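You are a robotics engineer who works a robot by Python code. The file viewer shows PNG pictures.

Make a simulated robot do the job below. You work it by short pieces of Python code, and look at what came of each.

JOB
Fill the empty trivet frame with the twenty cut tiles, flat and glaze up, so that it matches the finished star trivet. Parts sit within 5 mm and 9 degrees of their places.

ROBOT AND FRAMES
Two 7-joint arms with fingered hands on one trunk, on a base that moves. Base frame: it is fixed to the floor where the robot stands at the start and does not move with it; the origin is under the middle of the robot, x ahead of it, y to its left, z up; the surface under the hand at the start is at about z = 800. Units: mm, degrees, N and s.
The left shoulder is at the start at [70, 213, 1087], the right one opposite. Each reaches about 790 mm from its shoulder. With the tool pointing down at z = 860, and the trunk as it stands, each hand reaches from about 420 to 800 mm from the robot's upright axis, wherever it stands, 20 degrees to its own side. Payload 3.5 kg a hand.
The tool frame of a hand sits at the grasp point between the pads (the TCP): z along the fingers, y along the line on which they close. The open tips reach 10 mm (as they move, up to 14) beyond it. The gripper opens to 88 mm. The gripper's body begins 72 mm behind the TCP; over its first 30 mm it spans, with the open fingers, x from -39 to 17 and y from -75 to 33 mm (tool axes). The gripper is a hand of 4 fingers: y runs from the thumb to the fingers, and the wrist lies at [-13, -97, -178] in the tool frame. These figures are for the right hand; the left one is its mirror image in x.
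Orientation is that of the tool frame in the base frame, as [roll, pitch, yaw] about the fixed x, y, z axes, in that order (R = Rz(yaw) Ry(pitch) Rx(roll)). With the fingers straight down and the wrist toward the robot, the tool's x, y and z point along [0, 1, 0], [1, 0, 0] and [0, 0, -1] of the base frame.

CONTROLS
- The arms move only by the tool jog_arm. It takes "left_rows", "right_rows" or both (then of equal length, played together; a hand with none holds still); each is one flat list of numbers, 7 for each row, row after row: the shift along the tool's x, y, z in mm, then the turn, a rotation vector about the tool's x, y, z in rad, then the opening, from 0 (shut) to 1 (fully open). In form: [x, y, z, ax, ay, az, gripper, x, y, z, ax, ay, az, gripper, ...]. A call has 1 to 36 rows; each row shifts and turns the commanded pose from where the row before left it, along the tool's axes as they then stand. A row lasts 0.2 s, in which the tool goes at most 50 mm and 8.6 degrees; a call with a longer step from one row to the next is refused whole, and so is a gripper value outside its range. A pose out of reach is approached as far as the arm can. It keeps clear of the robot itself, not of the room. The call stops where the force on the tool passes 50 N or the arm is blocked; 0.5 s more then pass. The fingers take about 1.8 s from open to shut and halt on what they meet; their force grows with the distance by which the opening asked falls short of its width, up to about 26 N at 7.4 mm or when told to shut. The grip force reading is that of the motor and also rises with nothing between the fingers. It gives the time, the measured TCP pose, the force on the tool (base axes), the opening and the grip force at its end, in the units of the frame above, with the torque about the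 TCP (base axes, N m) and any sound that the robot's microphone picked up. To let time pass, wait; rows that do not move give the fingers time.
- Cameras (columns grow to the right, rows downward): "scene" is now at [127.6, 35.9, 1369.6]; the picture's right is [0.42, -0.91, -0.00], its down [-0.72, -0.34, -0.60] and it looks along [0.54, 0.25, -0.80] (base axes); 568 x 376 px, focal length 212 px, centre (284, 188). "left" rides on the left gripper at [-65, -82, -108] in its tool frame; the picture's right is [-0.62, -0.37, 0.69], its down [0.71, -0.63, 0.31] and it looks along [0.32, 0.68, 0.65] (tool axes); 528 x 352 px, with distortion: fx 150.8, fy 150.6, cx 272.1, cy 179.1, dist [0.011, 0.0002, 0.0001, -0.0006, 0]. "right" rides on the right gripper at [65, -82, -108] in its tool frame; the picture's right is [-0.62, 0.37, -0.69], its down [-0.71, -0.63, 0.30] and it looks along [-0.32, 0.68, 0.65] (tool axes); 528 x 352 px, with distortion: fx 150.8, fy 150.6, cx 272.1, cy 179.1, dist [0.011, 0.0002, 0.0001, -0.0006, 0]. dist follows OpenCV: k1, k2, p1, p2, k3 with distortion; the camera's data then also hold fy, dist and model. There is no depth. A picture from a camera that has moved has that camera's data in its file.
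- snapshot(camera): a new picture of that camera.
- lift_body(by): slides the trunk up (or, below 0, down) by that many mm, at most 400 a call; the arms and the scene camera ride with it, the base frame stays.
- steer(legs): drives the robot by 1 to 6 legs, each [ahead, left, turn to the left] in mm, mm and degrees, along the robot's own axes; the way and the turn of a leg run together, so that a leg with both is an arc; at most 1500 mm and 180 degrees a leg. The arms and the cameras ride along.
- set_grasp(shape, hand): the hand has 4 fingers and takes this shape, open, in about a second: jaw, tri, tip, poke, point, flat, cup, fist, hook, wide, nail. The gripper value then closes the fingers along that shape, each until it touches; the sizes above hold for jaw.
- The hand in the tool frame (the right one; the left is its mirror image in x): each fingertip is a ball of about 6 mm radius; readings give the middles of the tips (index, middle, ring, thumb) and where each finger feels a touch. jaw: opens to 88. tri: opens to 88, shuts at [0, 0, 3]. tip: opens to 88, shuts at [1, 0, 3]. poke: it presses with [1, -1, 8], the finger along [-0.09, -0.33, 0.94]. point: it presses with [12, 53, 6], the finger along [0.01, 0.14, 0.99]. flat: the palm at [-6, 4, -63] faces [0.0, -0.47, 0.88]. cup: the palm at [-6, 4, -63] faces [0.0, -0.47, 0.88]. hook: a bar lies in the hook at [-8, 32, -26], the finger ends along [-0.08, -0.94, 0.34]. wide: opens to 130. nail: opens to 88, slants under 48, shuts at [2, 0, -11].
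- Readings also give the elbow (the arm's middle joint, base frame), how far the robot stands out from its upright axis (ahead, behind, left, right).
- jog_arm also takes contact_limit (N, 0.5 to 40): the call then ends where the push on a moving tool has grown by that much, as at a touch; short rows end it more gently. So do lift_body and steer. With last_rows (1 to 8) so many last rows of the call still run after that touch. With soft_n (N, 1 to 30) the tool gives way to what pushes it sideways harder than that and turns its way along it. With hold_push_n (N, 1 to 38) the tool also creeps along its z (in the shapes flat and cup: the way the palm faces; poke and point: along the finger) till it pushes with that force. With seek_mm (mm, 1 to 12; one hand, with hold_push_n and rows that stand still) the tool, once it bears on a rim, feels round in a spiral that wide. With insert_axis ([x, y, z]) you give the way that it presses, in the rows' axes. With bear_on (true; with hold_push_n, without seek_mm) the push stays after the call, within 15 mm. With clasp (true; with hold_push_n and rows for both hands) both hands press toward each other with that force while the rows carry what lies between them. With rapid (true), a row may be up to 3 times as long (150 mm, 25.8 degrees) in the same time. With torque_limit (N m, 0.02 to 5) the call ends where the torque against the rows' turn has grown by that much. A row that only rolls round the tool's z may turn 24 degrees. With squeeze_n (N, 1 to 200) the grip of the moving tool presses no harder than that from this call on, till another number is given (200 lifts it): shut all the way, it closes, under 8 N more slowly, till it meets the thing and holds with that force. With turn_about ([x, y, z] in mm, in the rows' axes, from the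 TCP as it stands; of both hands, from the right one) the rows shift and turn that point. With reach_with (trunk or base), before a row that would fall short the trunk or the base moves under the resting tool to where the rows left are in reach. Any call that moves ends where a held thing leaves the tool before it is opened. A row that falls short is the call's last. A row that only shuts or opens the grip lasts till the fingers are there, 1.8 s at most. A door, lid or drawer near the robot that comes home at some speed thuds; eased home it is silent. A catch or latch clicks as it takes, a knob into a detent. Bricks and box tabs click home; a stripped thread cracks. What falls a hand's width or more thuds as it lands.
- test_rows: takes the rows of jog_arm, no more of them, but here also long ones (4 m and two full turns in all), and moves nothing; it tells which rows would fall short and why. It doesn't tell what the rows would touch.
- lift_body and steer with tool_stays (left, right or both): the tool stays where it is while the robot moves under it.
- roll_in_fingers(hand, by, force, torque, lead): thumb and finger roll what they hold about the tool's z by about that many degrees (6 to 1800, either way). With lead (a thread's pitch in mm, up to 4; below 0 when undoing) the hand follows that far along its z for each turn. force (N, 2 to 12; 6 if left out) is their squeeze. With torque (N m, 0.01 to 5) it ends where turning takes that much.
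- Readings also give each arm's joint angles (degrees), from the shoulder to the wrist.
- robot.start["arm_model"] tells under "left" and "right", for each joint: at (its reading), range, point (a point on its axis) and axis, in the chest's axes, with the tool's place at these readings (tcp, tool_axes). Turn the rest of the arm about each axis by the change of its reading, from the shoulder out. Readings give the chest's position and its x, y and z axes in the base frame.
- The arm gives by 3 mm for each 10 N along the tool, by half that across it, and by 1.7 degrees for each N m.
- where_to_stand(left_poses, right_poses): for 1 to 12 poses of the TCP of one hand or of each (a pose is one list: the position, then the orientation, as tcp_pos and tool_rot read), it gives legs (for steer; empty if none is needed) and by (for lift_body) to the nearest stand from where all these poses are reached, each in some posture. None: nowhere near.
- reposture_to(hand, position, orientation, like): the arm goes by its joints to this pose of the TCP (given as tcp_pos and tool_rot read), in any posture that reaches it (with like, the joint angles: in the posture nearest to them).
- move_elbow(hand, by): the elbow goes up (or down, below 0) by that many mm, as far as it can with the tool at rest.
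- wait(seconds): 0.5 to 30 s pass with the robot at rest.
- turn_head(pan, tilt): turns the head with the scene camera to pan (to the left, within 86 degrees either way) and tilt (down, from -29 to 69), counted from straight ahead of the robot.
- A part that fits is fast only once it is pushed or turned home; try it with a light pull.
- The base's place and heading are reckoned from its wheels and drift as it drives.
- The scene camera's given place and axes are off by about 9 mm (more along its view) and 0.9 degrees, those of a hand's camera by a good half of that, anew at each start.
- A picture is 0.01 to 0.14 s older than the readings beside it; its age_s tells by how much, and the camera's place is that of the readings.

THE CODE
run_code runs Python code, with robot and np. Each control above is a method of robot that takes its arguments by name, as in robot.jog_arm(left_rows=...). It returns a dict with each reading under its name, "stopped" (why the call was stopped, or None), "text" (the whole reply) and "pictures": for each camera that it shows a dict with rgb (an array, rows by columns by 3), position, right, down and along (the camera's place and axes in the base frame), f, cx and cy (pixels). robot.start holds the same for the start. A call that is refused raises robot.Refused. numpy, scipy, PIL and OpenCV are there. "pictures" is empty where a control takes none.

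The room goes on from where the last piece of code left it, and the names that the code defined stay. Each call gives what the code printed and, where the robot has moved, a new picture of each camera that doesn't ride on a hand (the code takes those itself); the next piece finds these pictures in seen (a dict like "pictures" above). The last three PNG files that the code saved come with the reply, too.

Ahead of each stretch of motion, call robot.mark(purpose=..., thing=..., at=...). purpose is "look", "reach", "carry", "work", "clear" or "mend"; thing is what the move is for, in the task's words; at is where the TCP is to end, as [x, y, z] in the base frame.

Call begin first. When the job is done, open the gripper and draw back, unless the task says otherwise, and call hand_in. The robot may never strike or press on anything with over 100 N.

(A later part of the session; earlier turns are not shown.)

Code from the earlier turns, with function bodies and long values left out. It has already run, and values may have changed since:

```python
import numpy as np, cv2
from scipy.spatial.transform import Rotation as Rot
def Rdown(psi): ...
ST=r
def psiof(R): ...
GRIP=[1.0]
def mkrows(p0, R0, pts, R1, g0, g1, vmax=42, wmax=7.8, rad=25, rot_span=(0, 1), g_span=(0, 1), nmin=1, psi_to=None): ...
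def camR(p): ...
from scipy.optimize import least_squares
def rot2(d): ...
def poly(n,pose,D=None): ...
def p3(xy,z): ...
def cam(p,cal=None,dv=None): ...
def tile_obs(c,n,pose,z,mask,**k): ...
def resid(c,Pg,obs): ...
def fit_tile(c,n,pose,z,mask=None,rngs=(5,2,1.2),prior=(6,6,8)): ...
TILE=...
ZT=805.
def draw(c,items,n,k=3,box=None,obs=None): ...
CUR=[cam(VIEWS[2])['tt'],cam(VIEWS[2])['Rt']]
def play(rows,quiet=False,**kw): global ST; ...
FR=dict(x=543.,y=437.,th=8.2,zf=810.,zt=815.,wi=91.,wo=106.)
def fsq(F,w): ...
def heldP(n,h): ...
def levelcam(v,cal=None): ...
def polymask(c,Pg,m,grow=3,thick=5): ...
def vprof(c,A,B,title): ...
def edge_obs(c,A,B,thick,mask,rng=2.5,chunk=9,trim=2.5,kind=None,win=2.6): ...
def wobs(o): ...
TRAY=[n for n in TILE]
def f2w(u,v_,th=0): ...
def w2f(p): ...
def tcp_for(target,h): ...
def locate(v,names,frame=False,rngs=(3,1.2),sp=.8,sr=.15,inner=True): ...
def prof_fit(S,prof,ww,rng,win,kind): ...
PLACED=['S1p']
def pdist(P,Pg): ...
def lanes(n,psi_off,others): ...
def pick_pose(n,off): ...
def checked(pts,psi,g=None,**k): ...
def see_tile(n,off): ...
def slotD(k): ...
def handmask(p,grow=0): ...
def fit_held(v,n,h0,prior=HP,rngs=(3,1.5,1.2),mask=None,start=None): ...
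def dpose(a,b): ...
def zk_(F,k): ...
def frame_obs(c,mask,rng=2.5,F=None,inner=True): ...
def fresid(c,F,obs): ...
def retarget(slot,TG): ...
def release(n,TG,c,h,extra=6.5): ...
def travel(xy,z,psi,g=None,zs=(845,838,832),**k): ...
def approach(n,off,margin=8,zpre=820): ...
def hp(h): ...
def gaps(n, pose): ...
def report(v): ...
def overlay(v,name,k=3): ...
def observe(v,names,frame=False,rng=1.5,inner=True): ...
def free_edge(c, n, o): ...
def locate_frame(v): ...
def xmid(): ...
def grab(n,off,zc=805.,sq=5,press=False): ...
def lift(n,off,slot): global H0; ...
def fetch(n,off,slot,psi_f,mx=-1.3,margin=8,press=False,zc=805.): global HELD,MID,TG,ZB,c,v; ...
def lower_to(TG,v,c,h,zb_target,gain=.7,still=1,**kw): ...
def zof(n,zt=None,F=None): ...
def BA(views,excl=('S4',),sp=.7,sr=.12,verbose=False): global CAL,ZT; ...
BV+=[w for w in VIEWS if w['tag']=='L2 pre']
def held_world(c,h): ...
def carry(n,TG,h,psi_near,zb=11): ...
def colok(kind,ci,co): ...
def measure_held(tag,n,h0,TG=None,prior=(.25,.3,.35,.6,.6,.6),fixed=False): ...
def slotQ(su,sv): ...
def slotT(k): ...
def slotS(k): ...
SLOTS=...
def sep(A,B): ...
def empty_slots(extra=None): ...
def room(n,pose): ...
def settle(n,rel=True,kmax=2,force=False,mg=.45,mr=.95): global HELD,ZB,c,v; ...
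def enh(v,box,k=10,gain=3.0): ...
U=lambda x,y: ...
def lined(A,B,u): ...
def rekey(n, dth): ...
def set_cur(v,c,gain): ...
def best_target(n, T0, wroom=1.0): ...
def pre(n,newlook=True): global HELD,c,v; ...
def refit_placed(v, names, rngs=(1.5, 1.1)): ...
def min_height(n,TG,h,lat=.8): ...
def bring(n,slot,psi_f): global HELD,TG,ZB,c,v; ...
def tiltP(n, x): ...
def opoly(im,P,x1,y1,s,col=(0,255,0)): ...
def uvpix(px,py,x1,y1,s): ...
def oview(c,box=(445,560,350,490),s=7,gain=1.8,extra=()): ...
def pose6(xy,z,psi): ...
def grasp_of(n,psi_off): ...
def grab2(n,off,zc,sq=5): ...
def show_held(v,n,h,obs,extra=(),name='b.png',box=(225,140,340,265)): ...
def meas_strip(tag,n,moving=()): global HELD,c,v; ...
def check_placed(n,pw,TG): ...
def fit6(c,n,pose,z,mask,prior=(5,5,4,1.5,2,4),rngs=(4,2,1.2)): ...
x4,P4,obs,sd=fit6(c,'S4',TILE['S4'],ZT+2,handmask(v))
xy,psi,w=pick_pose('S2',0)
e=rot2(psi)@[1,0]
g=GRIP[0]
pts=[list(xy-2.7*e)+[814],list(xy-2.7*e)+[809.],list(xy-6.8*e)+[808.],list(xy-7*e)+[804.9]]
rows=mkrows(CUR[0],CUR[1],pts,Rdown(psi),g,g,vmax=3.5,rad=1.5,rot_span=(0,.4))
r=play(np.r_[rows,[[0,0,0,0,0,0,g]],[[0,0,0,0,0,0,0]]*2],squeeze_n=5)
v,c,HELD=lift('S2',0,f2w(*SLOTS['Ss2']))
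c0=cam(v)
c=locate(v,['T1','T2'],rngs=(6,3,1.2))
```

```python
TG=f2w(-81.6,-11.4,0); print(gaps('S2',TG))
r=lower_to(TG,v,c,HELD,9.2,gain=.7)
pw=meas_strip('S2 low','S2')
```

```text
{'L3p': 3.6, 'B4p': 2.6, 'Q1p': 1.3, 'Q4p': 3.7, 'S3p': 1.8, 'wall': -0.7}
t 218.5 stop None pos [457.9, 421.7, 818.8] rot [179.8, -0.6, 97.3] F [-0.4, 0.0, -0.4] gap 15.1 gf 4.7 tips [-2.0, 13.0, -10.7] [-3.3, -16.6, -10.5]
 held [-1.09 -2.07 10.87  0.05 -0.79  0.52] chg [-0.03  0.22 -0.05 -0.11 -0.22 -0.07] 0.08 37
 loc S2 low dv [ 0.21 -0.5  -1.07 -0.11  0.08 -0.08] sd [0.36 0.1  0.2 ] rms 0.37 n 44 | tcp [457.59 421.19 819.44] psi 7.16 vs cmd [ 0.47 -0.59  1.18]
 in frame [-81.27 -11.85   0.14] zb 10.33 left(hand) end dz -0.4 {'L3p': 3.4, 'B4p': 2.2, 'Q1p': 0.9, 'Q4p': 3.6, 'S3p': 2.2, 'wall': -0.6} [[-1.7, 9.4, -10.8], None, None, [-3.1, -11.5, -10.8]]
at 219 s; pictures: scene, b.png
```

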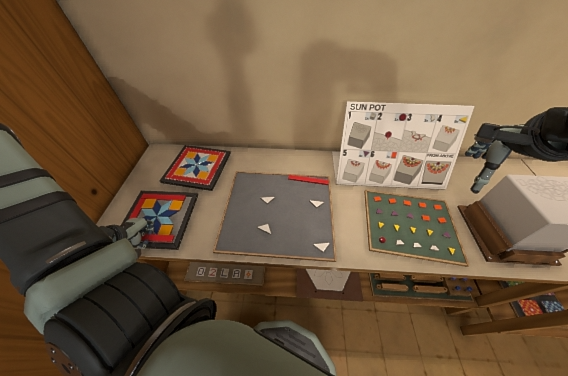

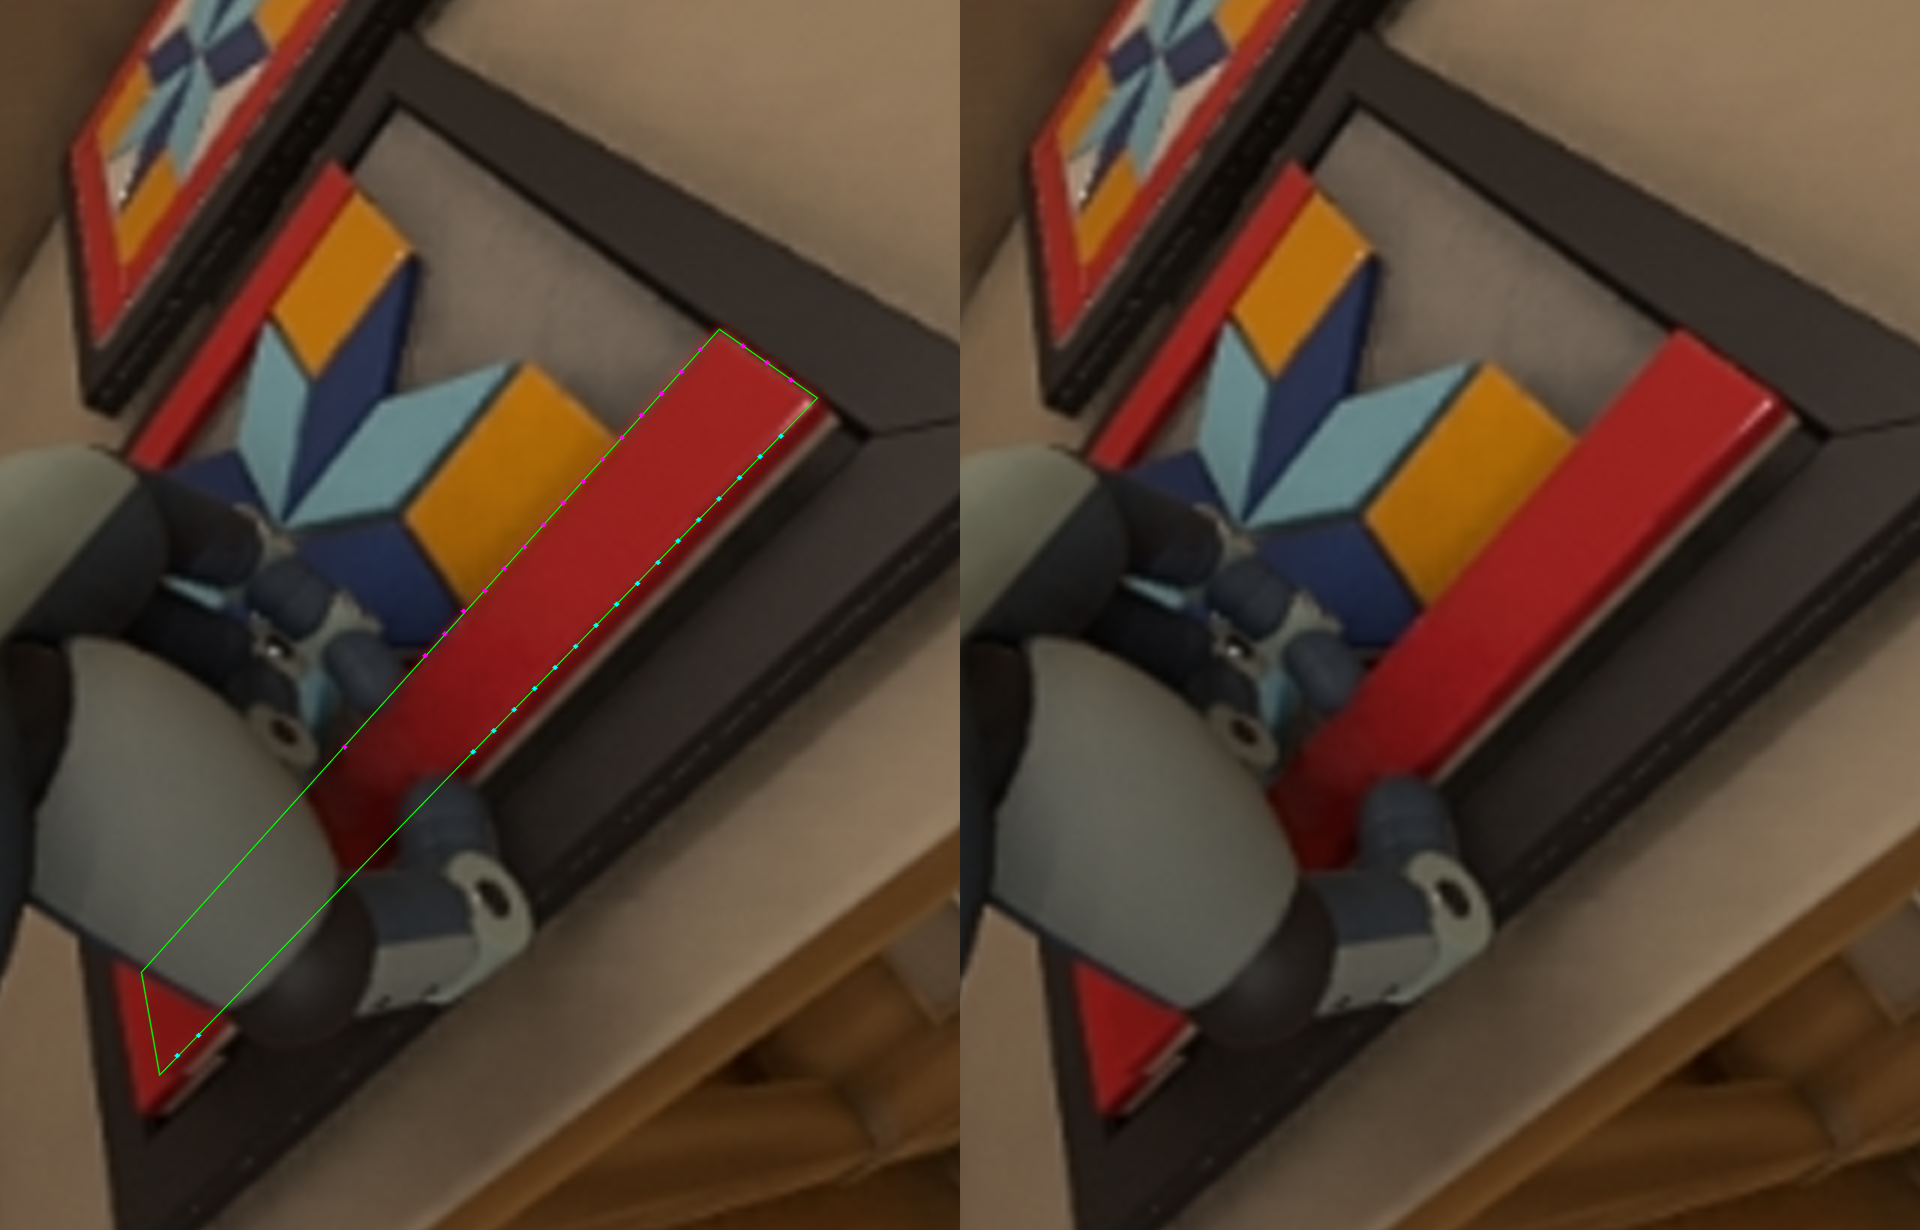

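```python
def locate_all(v,names,rngs=(1.5,1.0),sp=.8,sr=.15):
    dv=v['dv'].copy()
    for rg in rngs:
        c=cam(v,dv=dv); items=[]
        for n in names:
            o=tile_obs(c,n,TILE[n],zof(n),v['mask'],rng=rg)
            o=[x for x in o if free_edge(c,n,x) or n[0] in 'QLT']
            if o: items.append((p3(poly(n,TILE[n]),zof(n)),o,np.array([wobs(x) for x in o])))
        def f(x):
            c=cam(v,dv=x); return np.concatenate([x/([sp]*3+[sr]*3)]+[resid(c,Pg,o)*w*.6 for Pg,o,w in items]+([fresid(c,FR,v['fobs'])/.25] if v['fobs'] else []))
        s=least_squares(f,dv,loss='soft_l1',f_scale=1.5); dv=s.x
    c=cam(v,dv=dv); sd=np.sqrt(np.diag(np.linalg.inv(s.jac.T@s.jac)))
    print(' loc all dv',dv.round(2),'sd',sd[:3].round(2),'rms',np.std(s.fun).round(2),len(s.fun)-6,'tcp',c['tt'].round(2),round(psiof(c['Rt']),2)); return c,items
c2,items=locate_all(v,PLACED); pw,zb,Rw=held_world(c2,HELD); print(w2f(pw).round(2),zb-FR['zf'])
draw(c2,[Pg for Pg,o,w in items]+[p3(fsq(FR,FR['wo']),FR['zt']),p3(fsq(FR,FR['wi']),FR['zf'])],'a.png',7,(205,80,400,290),sum([o for Pg,o,w in items],[])+[dict(o,w=0) for o in v['fobs']])
```

```text
 loc all dv [ 0.06 -0.5  -1.03 -0.13  0.06 -0.09] sd [0.29 0.09 0.17] rms 0.45 55 tcp [457.44 421.19 819.48] 7.16
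[-81.41 -11.83   0.13] 10.36399399476943
at 219 s; pictures: a.png
```

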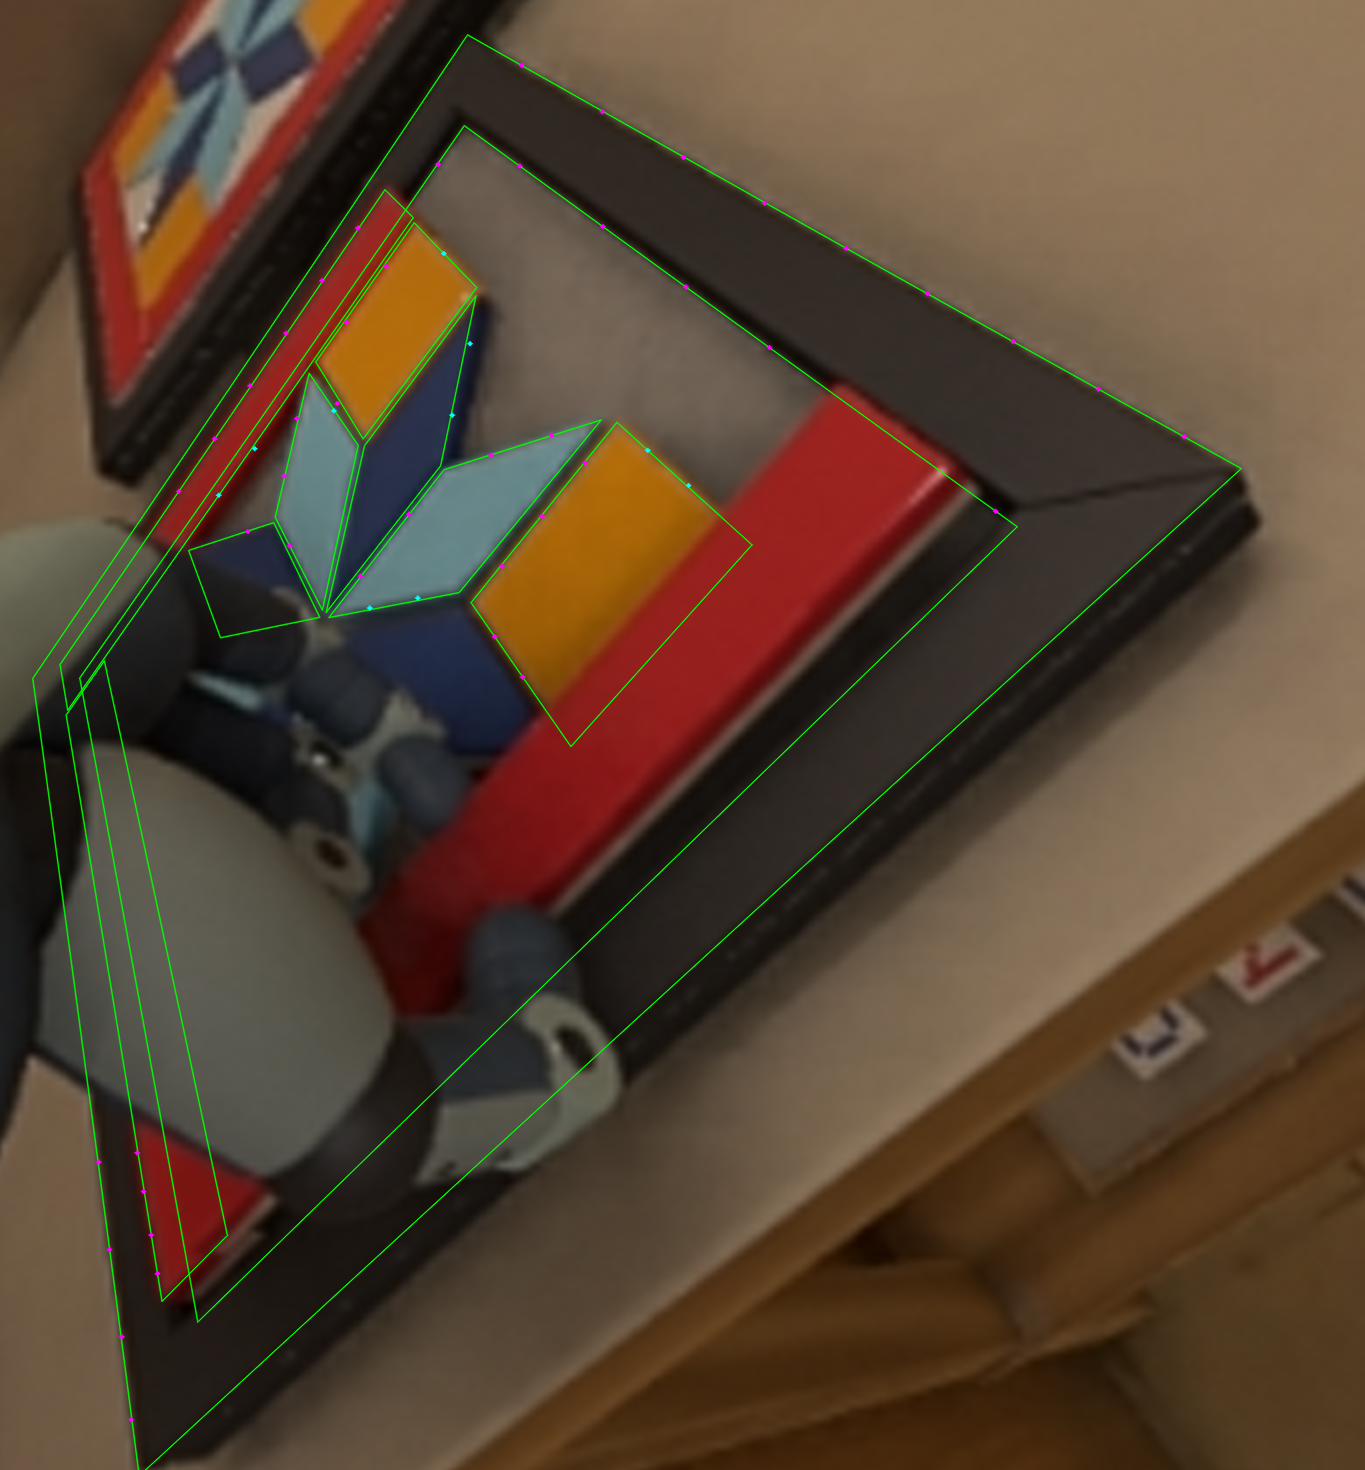

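```python
def frame_step(du,dv_,dz,Rt):
    d=np.r_[rot2(FR['th'])@[du,dv_],dz]; return list(Rt.T@d)
g=GRIP[0]; c=c2; CUR[:]=[c['tt'],c['Rt']]; Rt=c['Rt']
rows=[frame_step(-.6,.5,-2.2,Rt)+[0,.008,.002,g],frame_step(0,0,-2.5,Rt)+[0,0,0,g],[0,0,0,0,0,0,g],frame_step(1.1,0,0,Rt)+[0,0,0,g],frame_step(1.1,0,0,Rt)+[0,0,0,g],[0,0,0,0,0,0,g]]
r=play(rows)
pw=meas_strip('S2 pushed','S2',['Q1p'])
c2,_=locate_all(v,[k for k in PLACED if k!='Q1p']); pw2,zb,Rw=held_world(c2,HELD); print(w2f(pw2).round(2),zb-FR['zf'])
```

```text
t 219.8 stop None pos [458.6, 423.1, 814.3] rot [179.8, -0.6, 97.3] F [-0.5, -0.4, -1.1] gap 15.1 gf 5.1 tips [-2.0, 13.0, -10.7] [-3.3, -16.6, -10.5]
 held [-1.11 -2.11 10.84 -0.11 -0.83  0.56] chg [-0.02 -0.04 -0.04 -0.16 -0.03  0.04] 0.06 38
 loc S2 pushed dv [-0.8  -0.76  0.04 -0.02  0.03 -0.03] sd [0.47 0.11 0.19] rms 0.38 n 37 | tcp [458.38 421.52 813.89] psi 7.18 vs cmd [-0.59 -0.38 -0.88]
   Q1p [-50.38 -49.36   1.41] moved [-0.05 -0.17 -0.02] [0.21 0.1  0.68 0.03] [0, 1, 3]
 in frame [-80.46 -11.66  -0.  ] zb 4.74 left(hand) end dz -0.37 {'L3p': 2.5, 'B4p': 1.5, 'Q1p': 0.1, 'Q4p': 2.6, 'S3p': 2.1, 'wall': 0.4} [[-1.8, 9.1, -9.0], None, None, [-2.6, -11.3, -10.8]]
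 loc all dv [-1.   -0.76  0.07 -0.04  0.01 -0.03] sd [0.38 0.1  0.19] rms 0.47 46 tcp [458.18 421.52 813.93] 7.18
[-80.66 -11.64  -0.01] 4.774797638097311
at 220 s; pictures: scene, b.png
```

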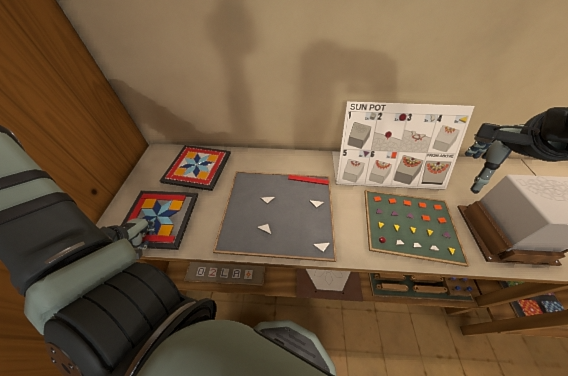

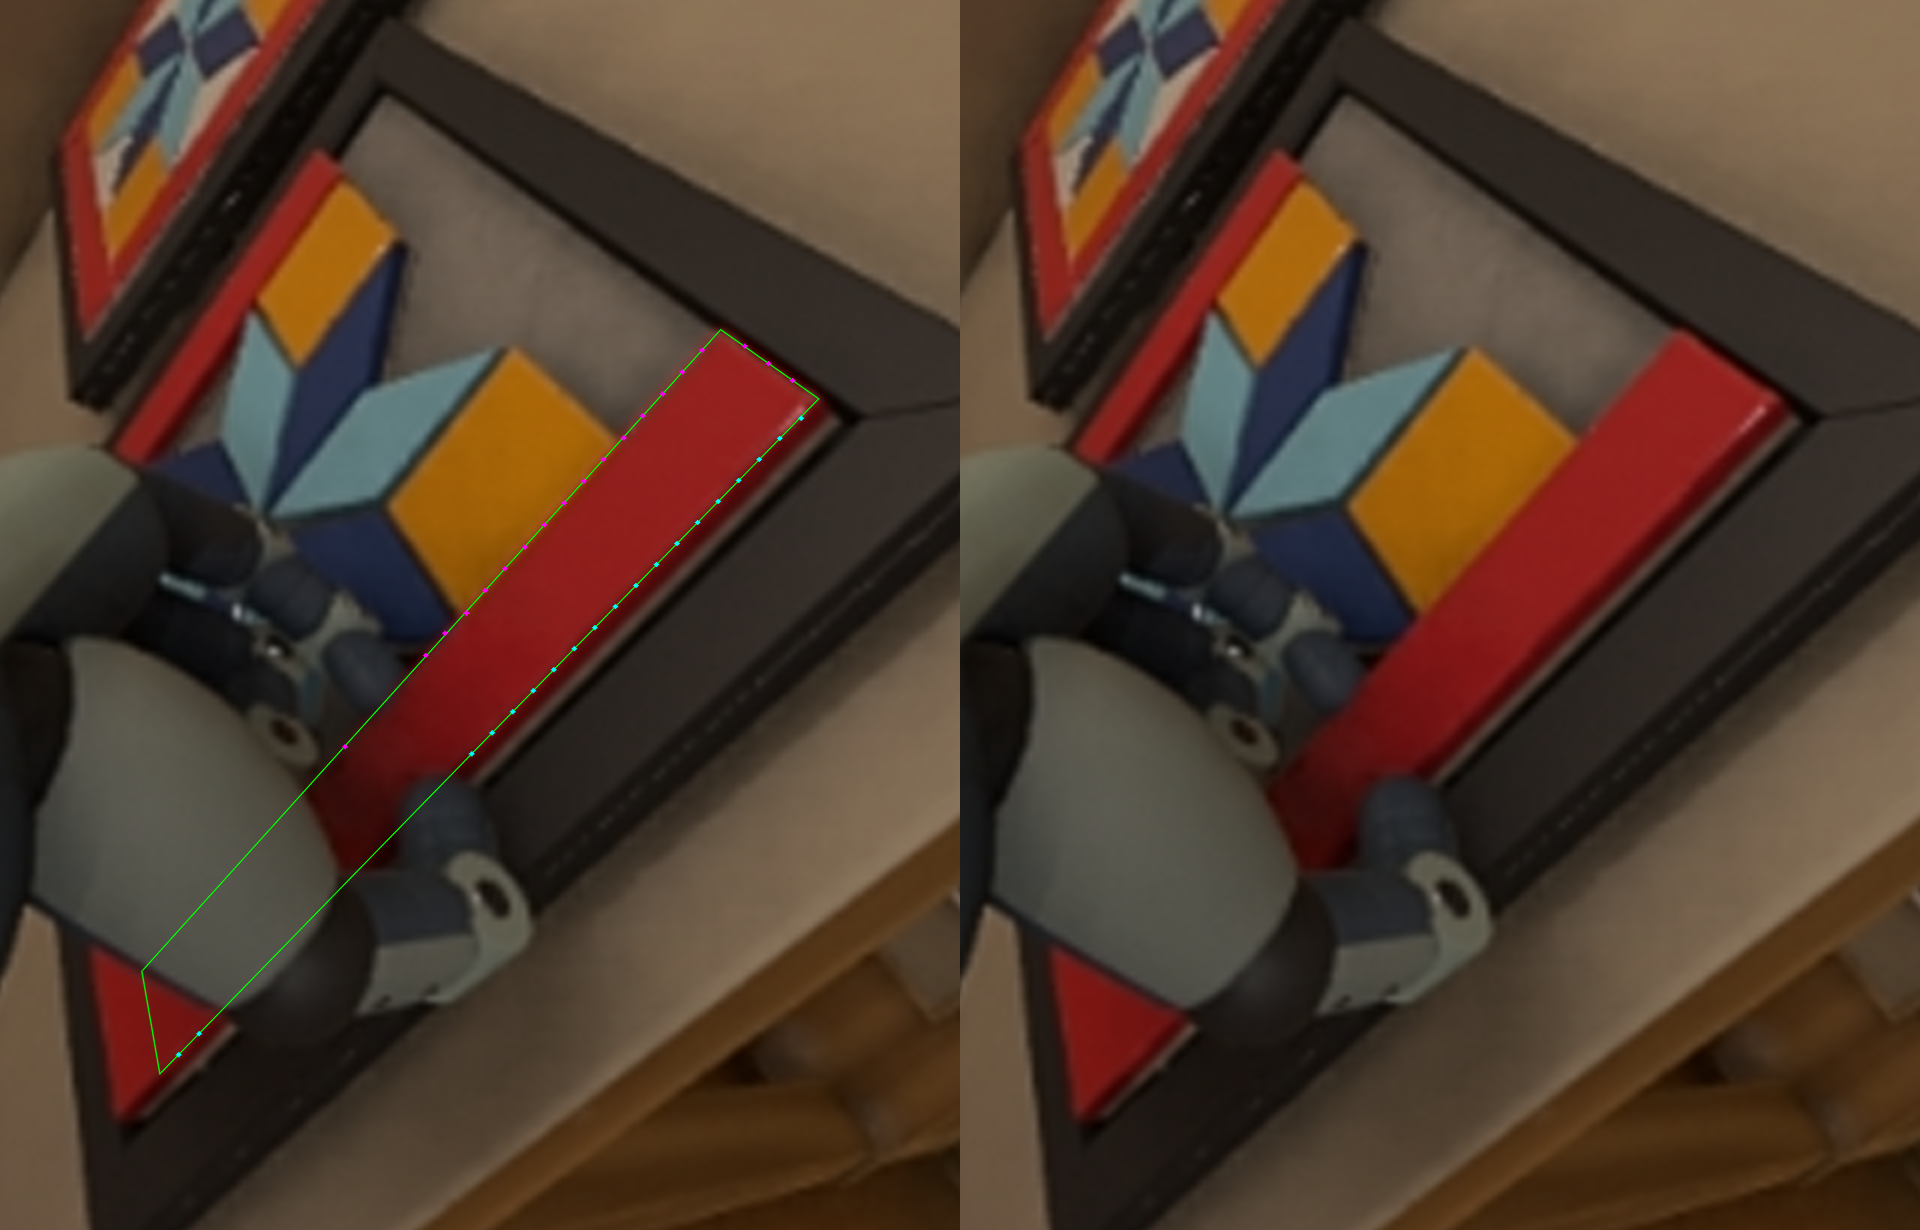

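```python
Rt=c['Rt']
r=play([frame_step(.6,.2,0,Rt)+[0,0,0,g]]*2+[[0,0,0,0,0,0,g]])
pw=meas_strip('S2 pushed2','S2',['Q1p'])
c2,_=locate_all(v,[k for k in PLACED if k!='Q1p']); pw2,zb,Rw=held_world(c2,HELD); print(w2f(pw2).round(2),zb-FR['zf'])
```

```text
t 220.5 stop None pos [461.4, 422.9, 813.2] rot [179.8, -0.6, 97.3] F [0.0, -0.1, -0.5] gap 15.1 gf 4.8 tips [-2.0, 13.0, -10.7] [-3.3, -16.6, -10.5]
 held [-1.13 -2.21 10.82 -0.16 -0.9   0.5 ] chg [-0.02 -0.1  -0.02 -0.05 -0.08 -0.06] 0.1 38
 loc S2 pushed2 dv [-0.26 -0.72 -0.5  -0.05  0.01 -0.  ] sd [0.42 0.1  0.19] rms 0.33 n 38 | tcp [459.93 422.24 814.62] psi 7.21 vs cmd [0.41 0.17 0.73]
   Q1p [-48.99 -49.21  -0.77] moved [ 1.39  0.15 -2.18] [0.37 0.11 0.81 0.19] [0, 1, 3]
 in frame [-78.86 -11.25  -0.03] zb 5.44 left(hand) end dz -0.46 {'L3p': 0.9, 'B4p': -0.1, 'Q1p': 0.1, 'Q4p': 0.9, 'S3p': 1.6, 'wall': 1.3} [[-1.8, 8.5, -10.6], None, None, [-2.8, -12.1, -11.7]]
 loc all dv [-0.39 -0.73 -0.48 -0.07 -0.01 -0.01] sd [0.35 0.1  0.18] rms 0.45 46 tcp [459.79 422.24 814.64] 7.2
[-78.99 -11.24  -0.04] 5.464424492658054
at 221 s; pictures: scene, b.png
```

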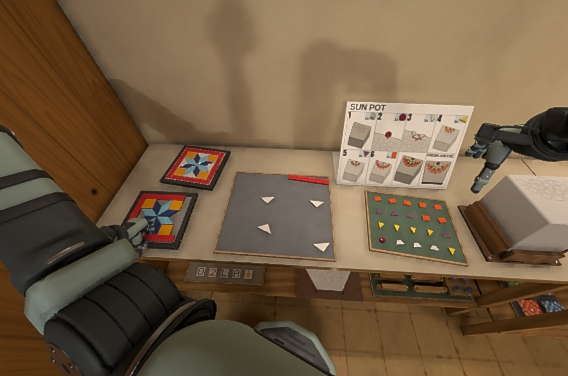

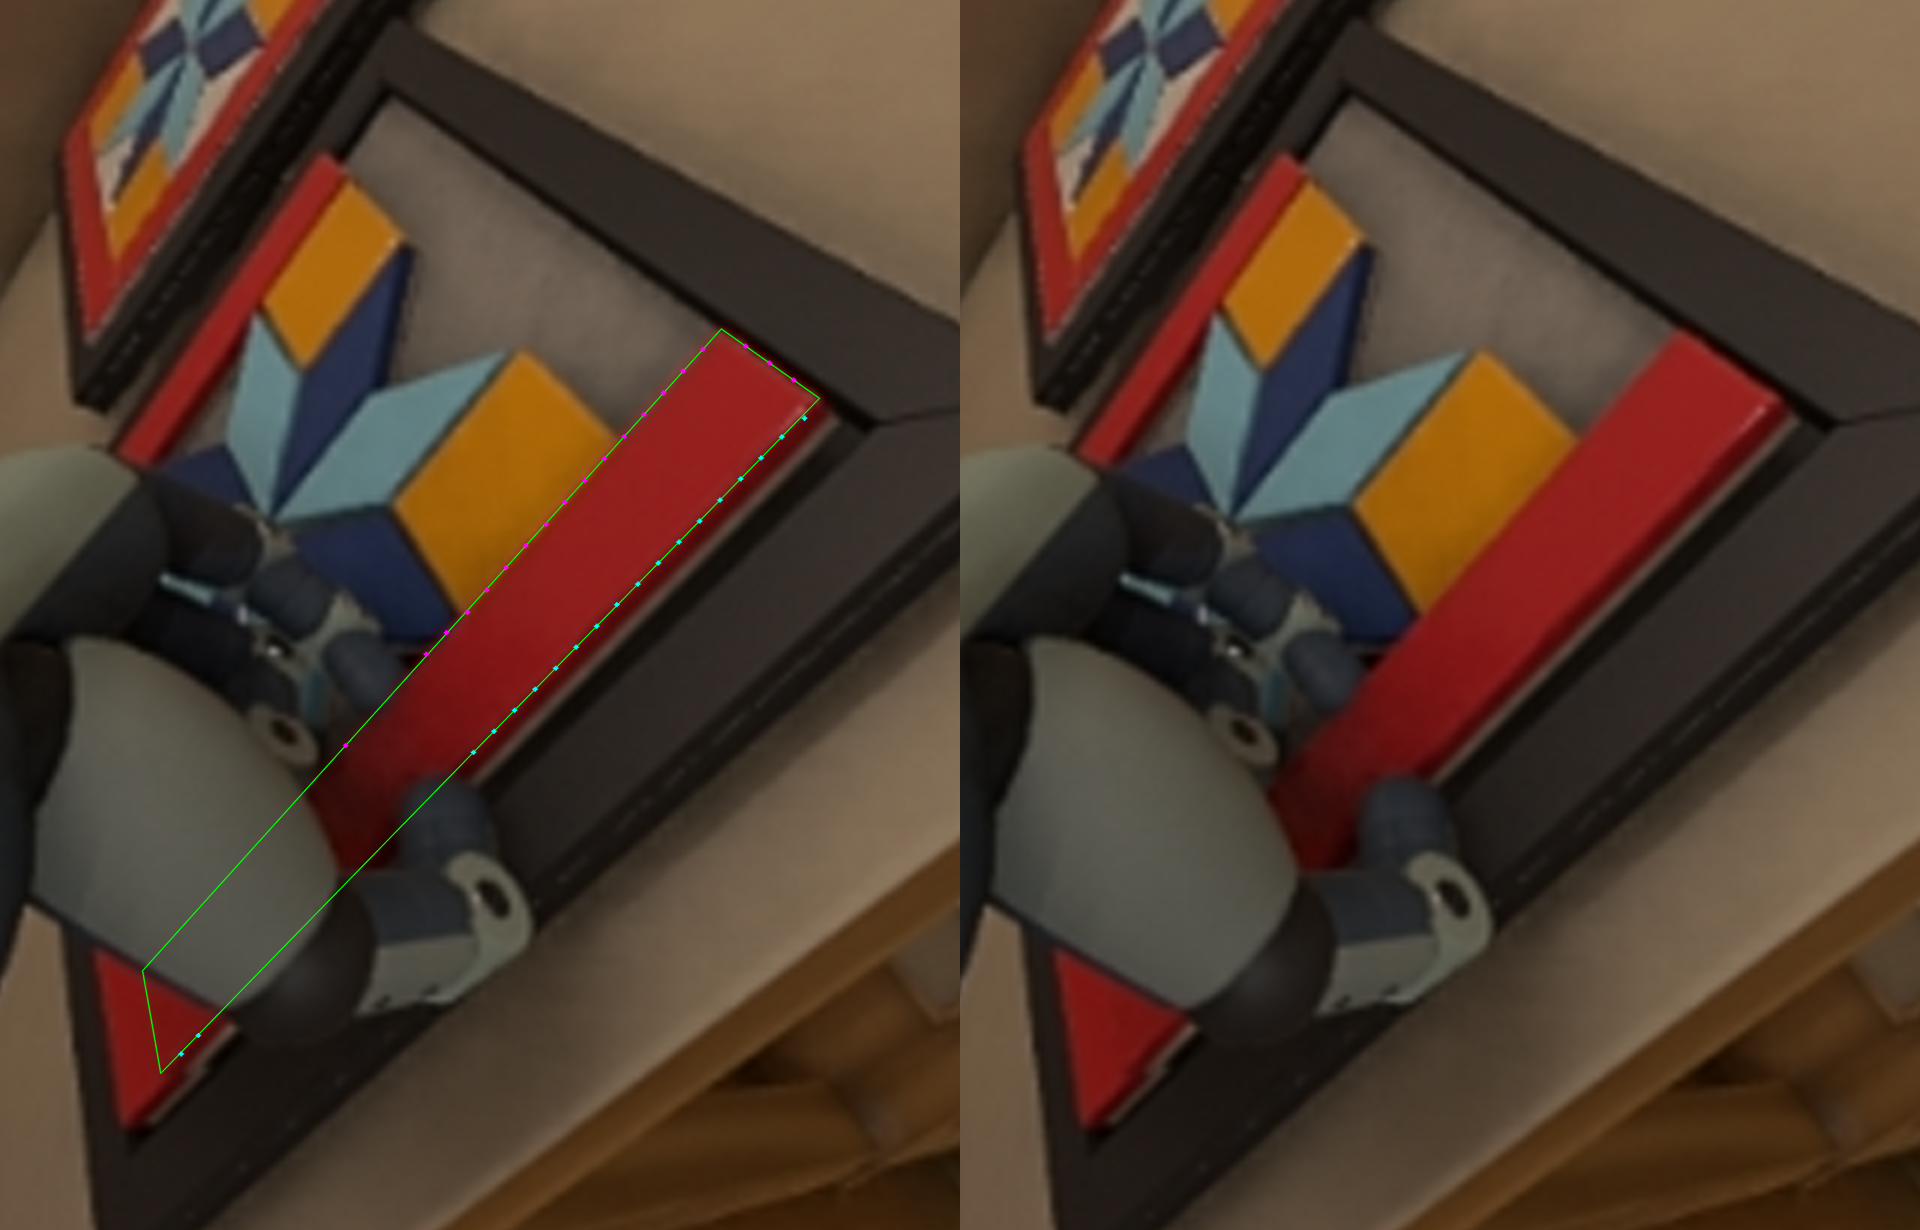

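```python
Rt=c['Rt']; TILE['Q1p']=f2w(-49.0,-49.2,-0.2)
r=play([frame_step(-1.1,0,-.4,Rt)+[0,0,0,g],[0,0,0,0,0,0,g]])
pw=meas_strip('S2 back','S2',[])
c2,_=locate_all(v,[k for k in PLACED if k!='Q1p']); pw2,zb,Rw=held_world(c2,HELD); print(w2f(pw2).round(2),zb-FR['zf'])
u=(w2f(pw2)[0]+w2f(pw)[0])/2
if -80.75<u<-79.3 and gaps('S2',pw).get('S3p',9)>.8:
    v,c=release('S2',f2w(*SLOTS['Ss2']),c,HELD,extra=5.5); BV.append(v); print(gaps('S2',TILE['S2p']),room('S2',TILE['S2p']))
```

```text
t 221.0 stop None pos [459.2, 424.0, 815.1] rot [179.8, -0.5, 97.3] F [0.1, 1.1, -0.7] gap 15.1 gf 5.2 tips [-2.0, 13.0, -10.7] [-3.3, -16.6, -10.5]
 held [-1.15 -2.28 10.8   0.28 -0.85  0.44] chg [-0.02 -0.07 -0.01  0.44  0.06 -0.06] 0.08 38
 loc S2 back dv [ 0.27 -1.55 -0.4  -0.07  0.01 -0.05] sd [0.41 0.1  0.18] rms 0.41 n 40 | tcp [459.21 422.41 814.35] psi 7.2 vs cmd [0.37 0.3  0.13]
 in frame [-79.56 -11.05   0.4 ] zb 5.16 left(hand) end dz -0.45 {'L3p': 1.9, 'B4p': 0.4, 'Q1p': 0.6, 'Q4p': 2.2, 'S3p': 1.4, 'wall': 0.8} [[-2.0, 8.3, -10.1], None, None, [-3.0, -12.1, -10.8]]
 loc all dv [ 0.25 -1.54 -0.38 -0.08  0.01 -0.06] sd [0.34 0.1  0.18] rms 0.48 48 tcp [459.19 422.42 814.37] 7.19
[-79.58 -11.04   0.39] 5.179730708957095
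t 222.7 stop None pos [459.1, 424.0, 815.2] rot [179.8, -0.6, 97.3] F [-0.4, -0.4, 0.0] gap 27.0 gf 0.0 tips [-0.8, 18.7, -11.3] [-0.5, -20.6, -11.7]
 loc S2 released dv [ 0.11 -1.39 -0.49 -0.08  0.01 -0.06] sd [0.39 0.1  0.18] rms 0.43 n 41 | tcp [458.9  422.59 814.46] psi 7.19 vs cmd [-0.3   0.18  0.11]
 placed S2p [-79.7  -10.87   0.35] off target [ 0.65 -0.27  0.35] vs held [-0.14  0.18 -0.05] sd [0.15 0.14 0.17 0.1 ] 13
{'L3p': 2.0, 'B4p': 0.6, 'Q1p': 0.8, 'Q4p': 2.3, 'S3p': 1.2, 'wall': 0.7} {'Tt2': 1.2, 'Ss3': 1.0}
at 223 s; pictures: scene, b.png, c.png
```

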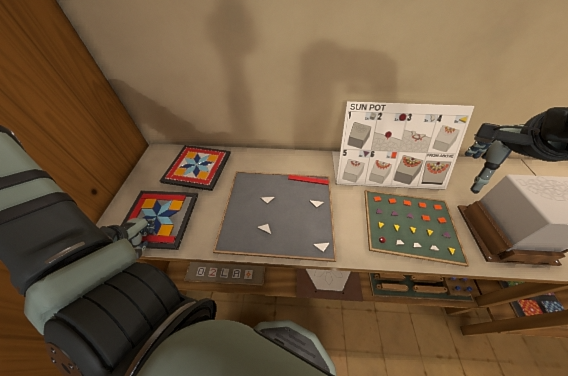

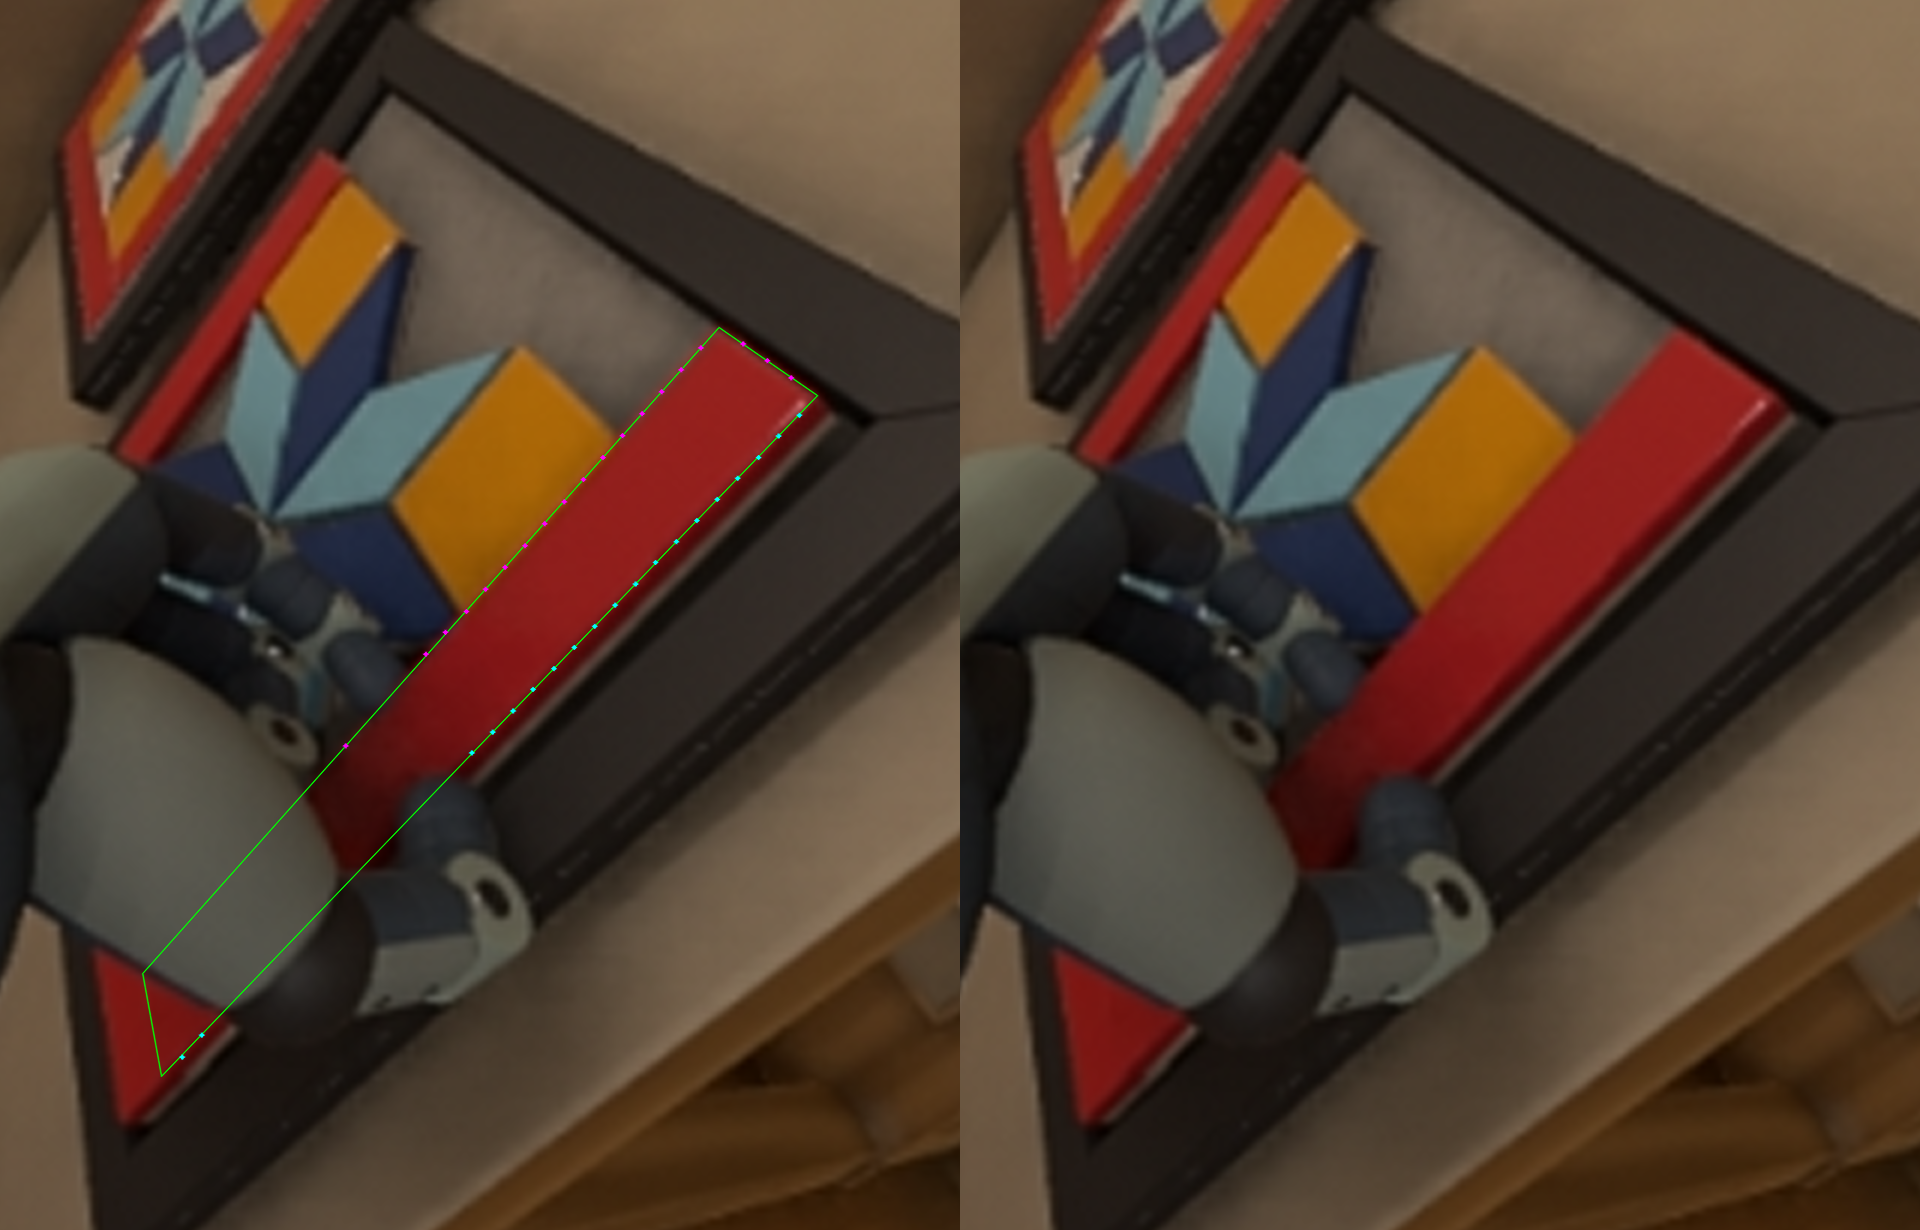

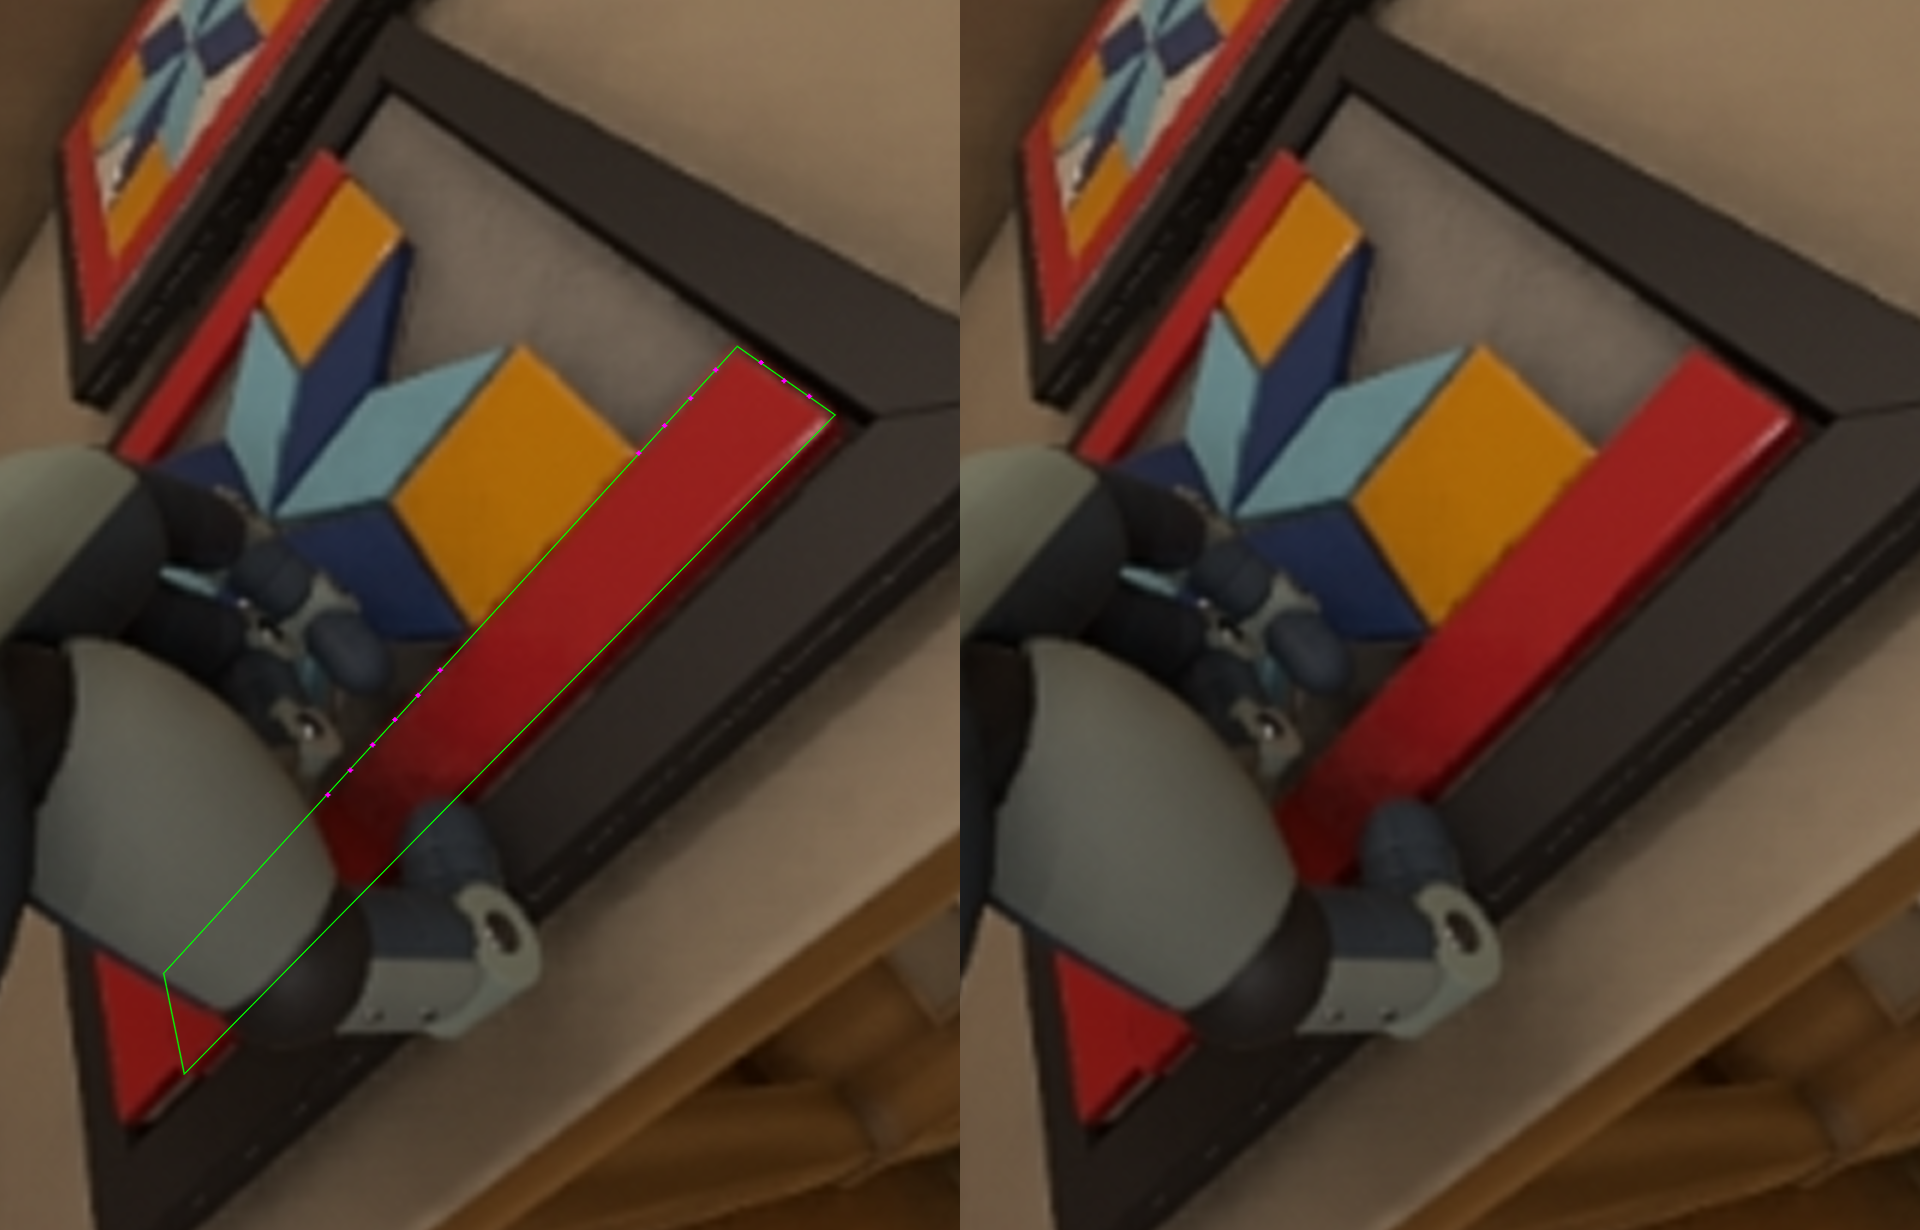

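```python
for w in BV: w['fits'].pop('Q1p',None); w['fits'].pop('B4p',None)
TILE['S4']=x4[:3].copy()
def test_pose(p,R,via=True):
    rows=mkrows(CUR[0],CUR[1],[[CUR[0][0],CUR[0][1],845],[p[0],p[1],845],list(p)],R,GRIP[0],GRIP[0],vmax=46)
    return robot.test_rows(left_rows=[float(x) for x in rows[:36].ravel()])['text']
print(test_pose([792.6,-47.5,806.5],Rdown(-.3)))
for pit in (4,8,12):
    R=Rot.from_euler('y',-pit,degrees=True).as_matrix()@Rdown(-.3); print(pit,test_pose([792.6,-47.5,806.5],R)[:330])
for ro in (-6,6):
    R=Rot.from_euler('x',ro,degrees=True).as_matrix()@Rdown(-.3); print('roll',ro,test_pose([792.6,-47.5,806.5],R)[:330])
print([(j['range']) for j in robot.start['arm_model']['left']['joints']] if 'joints' in robot.start['arm_model']['left'] else robot.start['arm_model']['left'])
print({k:ST[k] for k in ST if 'chest' in k or 'base' in k or 'stands' in k})
```

```text
every row is in reach
left fingertips at the last pose, as now bent (base frame): [[810.0, -49.0, 814.0], [789.0, -41.0, 843.0], [786.0, -27.0, 850.0], [771.0, -48.0, 815.0]]
4 every row is in reach
left fingertips at the last pose, as now bent (base frame): [[810.0, -49.0, 815.0], [786.0, -41.0, 843.0], [782.0, -27.0, 850.0], [771.0, -48.0, 814.0]]
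8 every row is in reach
left fingertips at the last pose, as now bent (base frame): [[809.0, -48.0, 817.0], [783.0, -40.0, 843.0], [779.0, -26.0, 849.0], [770.0, -48.0, 812.0]]
12 every row is in reach
left fingertips at the last pose, as now bent (base frame): [[808.0, -49.0, 818.0], [780.0, -40.0, 842.0], [776.0, -26.0, 848.0], [769.0, -48.0, 811.0]]
roll -6 every row is in reach
left fingertips at the last pose, as now bent (base frame): [[810.0, -48.0, 814.0], [789.0, -37.0, 842.0], [786.0, -22.0, 848.0], [771.0, -47.0, 815.0]]
roll 6 every row is in reach
left fingertips at the last pose, as now bent (base frame): [[810.0, -50.0, 814.0], [789.0, -45.0, 844.0], [786.0, -32.0, 852.0], [771.0, -50.0, 815.0]]
{'at': [164.89, 37.02, 32.54, 103.93, 52.17, -21.25, -31.07], 'range': [[-66.0, 170.0], [-23.0, 147.0], [-147.0, 147.0], [2.0, 144.0], [-84.0, 84.0], [-115.0, 115.0], [-172.0, 172.0]], 'point': [[67.3, 144.5, 0.5], [67.3, 212.0, 0.5], [85.5, 265.2, 68.8], [154.1, 377.0, 231.0], [348.3, 266.4, 232.5], [406.9, 280.0, 192.5], [440.2, 280.0, 148.7]], 'axis': [[0.0, -1.0, -0.0008], [-0.9661, -0.0002, 0.2583], [-0.2062, -0.6015, -0.7718], [0.3886, 0.6736, -0.6287], [0.4164, 0.4803, 0.7719], [0.4109, -0.8568, 0.3115], [-0.605, -0.0007, 0.7962]], 'slides': [False, False, False, False, False, False, False], 'tcp': [504.5, 267.6, 15.0], 'tool_axes': [[0.0, 1.0, 0.0009], [1.0, -0.0001, 0.004], [0.004, 0.0009, -1.0]]}
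{'stands out': [585.0, 265.0, 591.0, 273.0], 'chest position': [120.5, -47.2, 1165.5], 'chest axes': [[0.9639, -0.2663, -0.0017], [0.2662, 0.9639, -0.0017], [0.0021, 0.0012, 1.0]]}
at 223 s; pictures: scene
```

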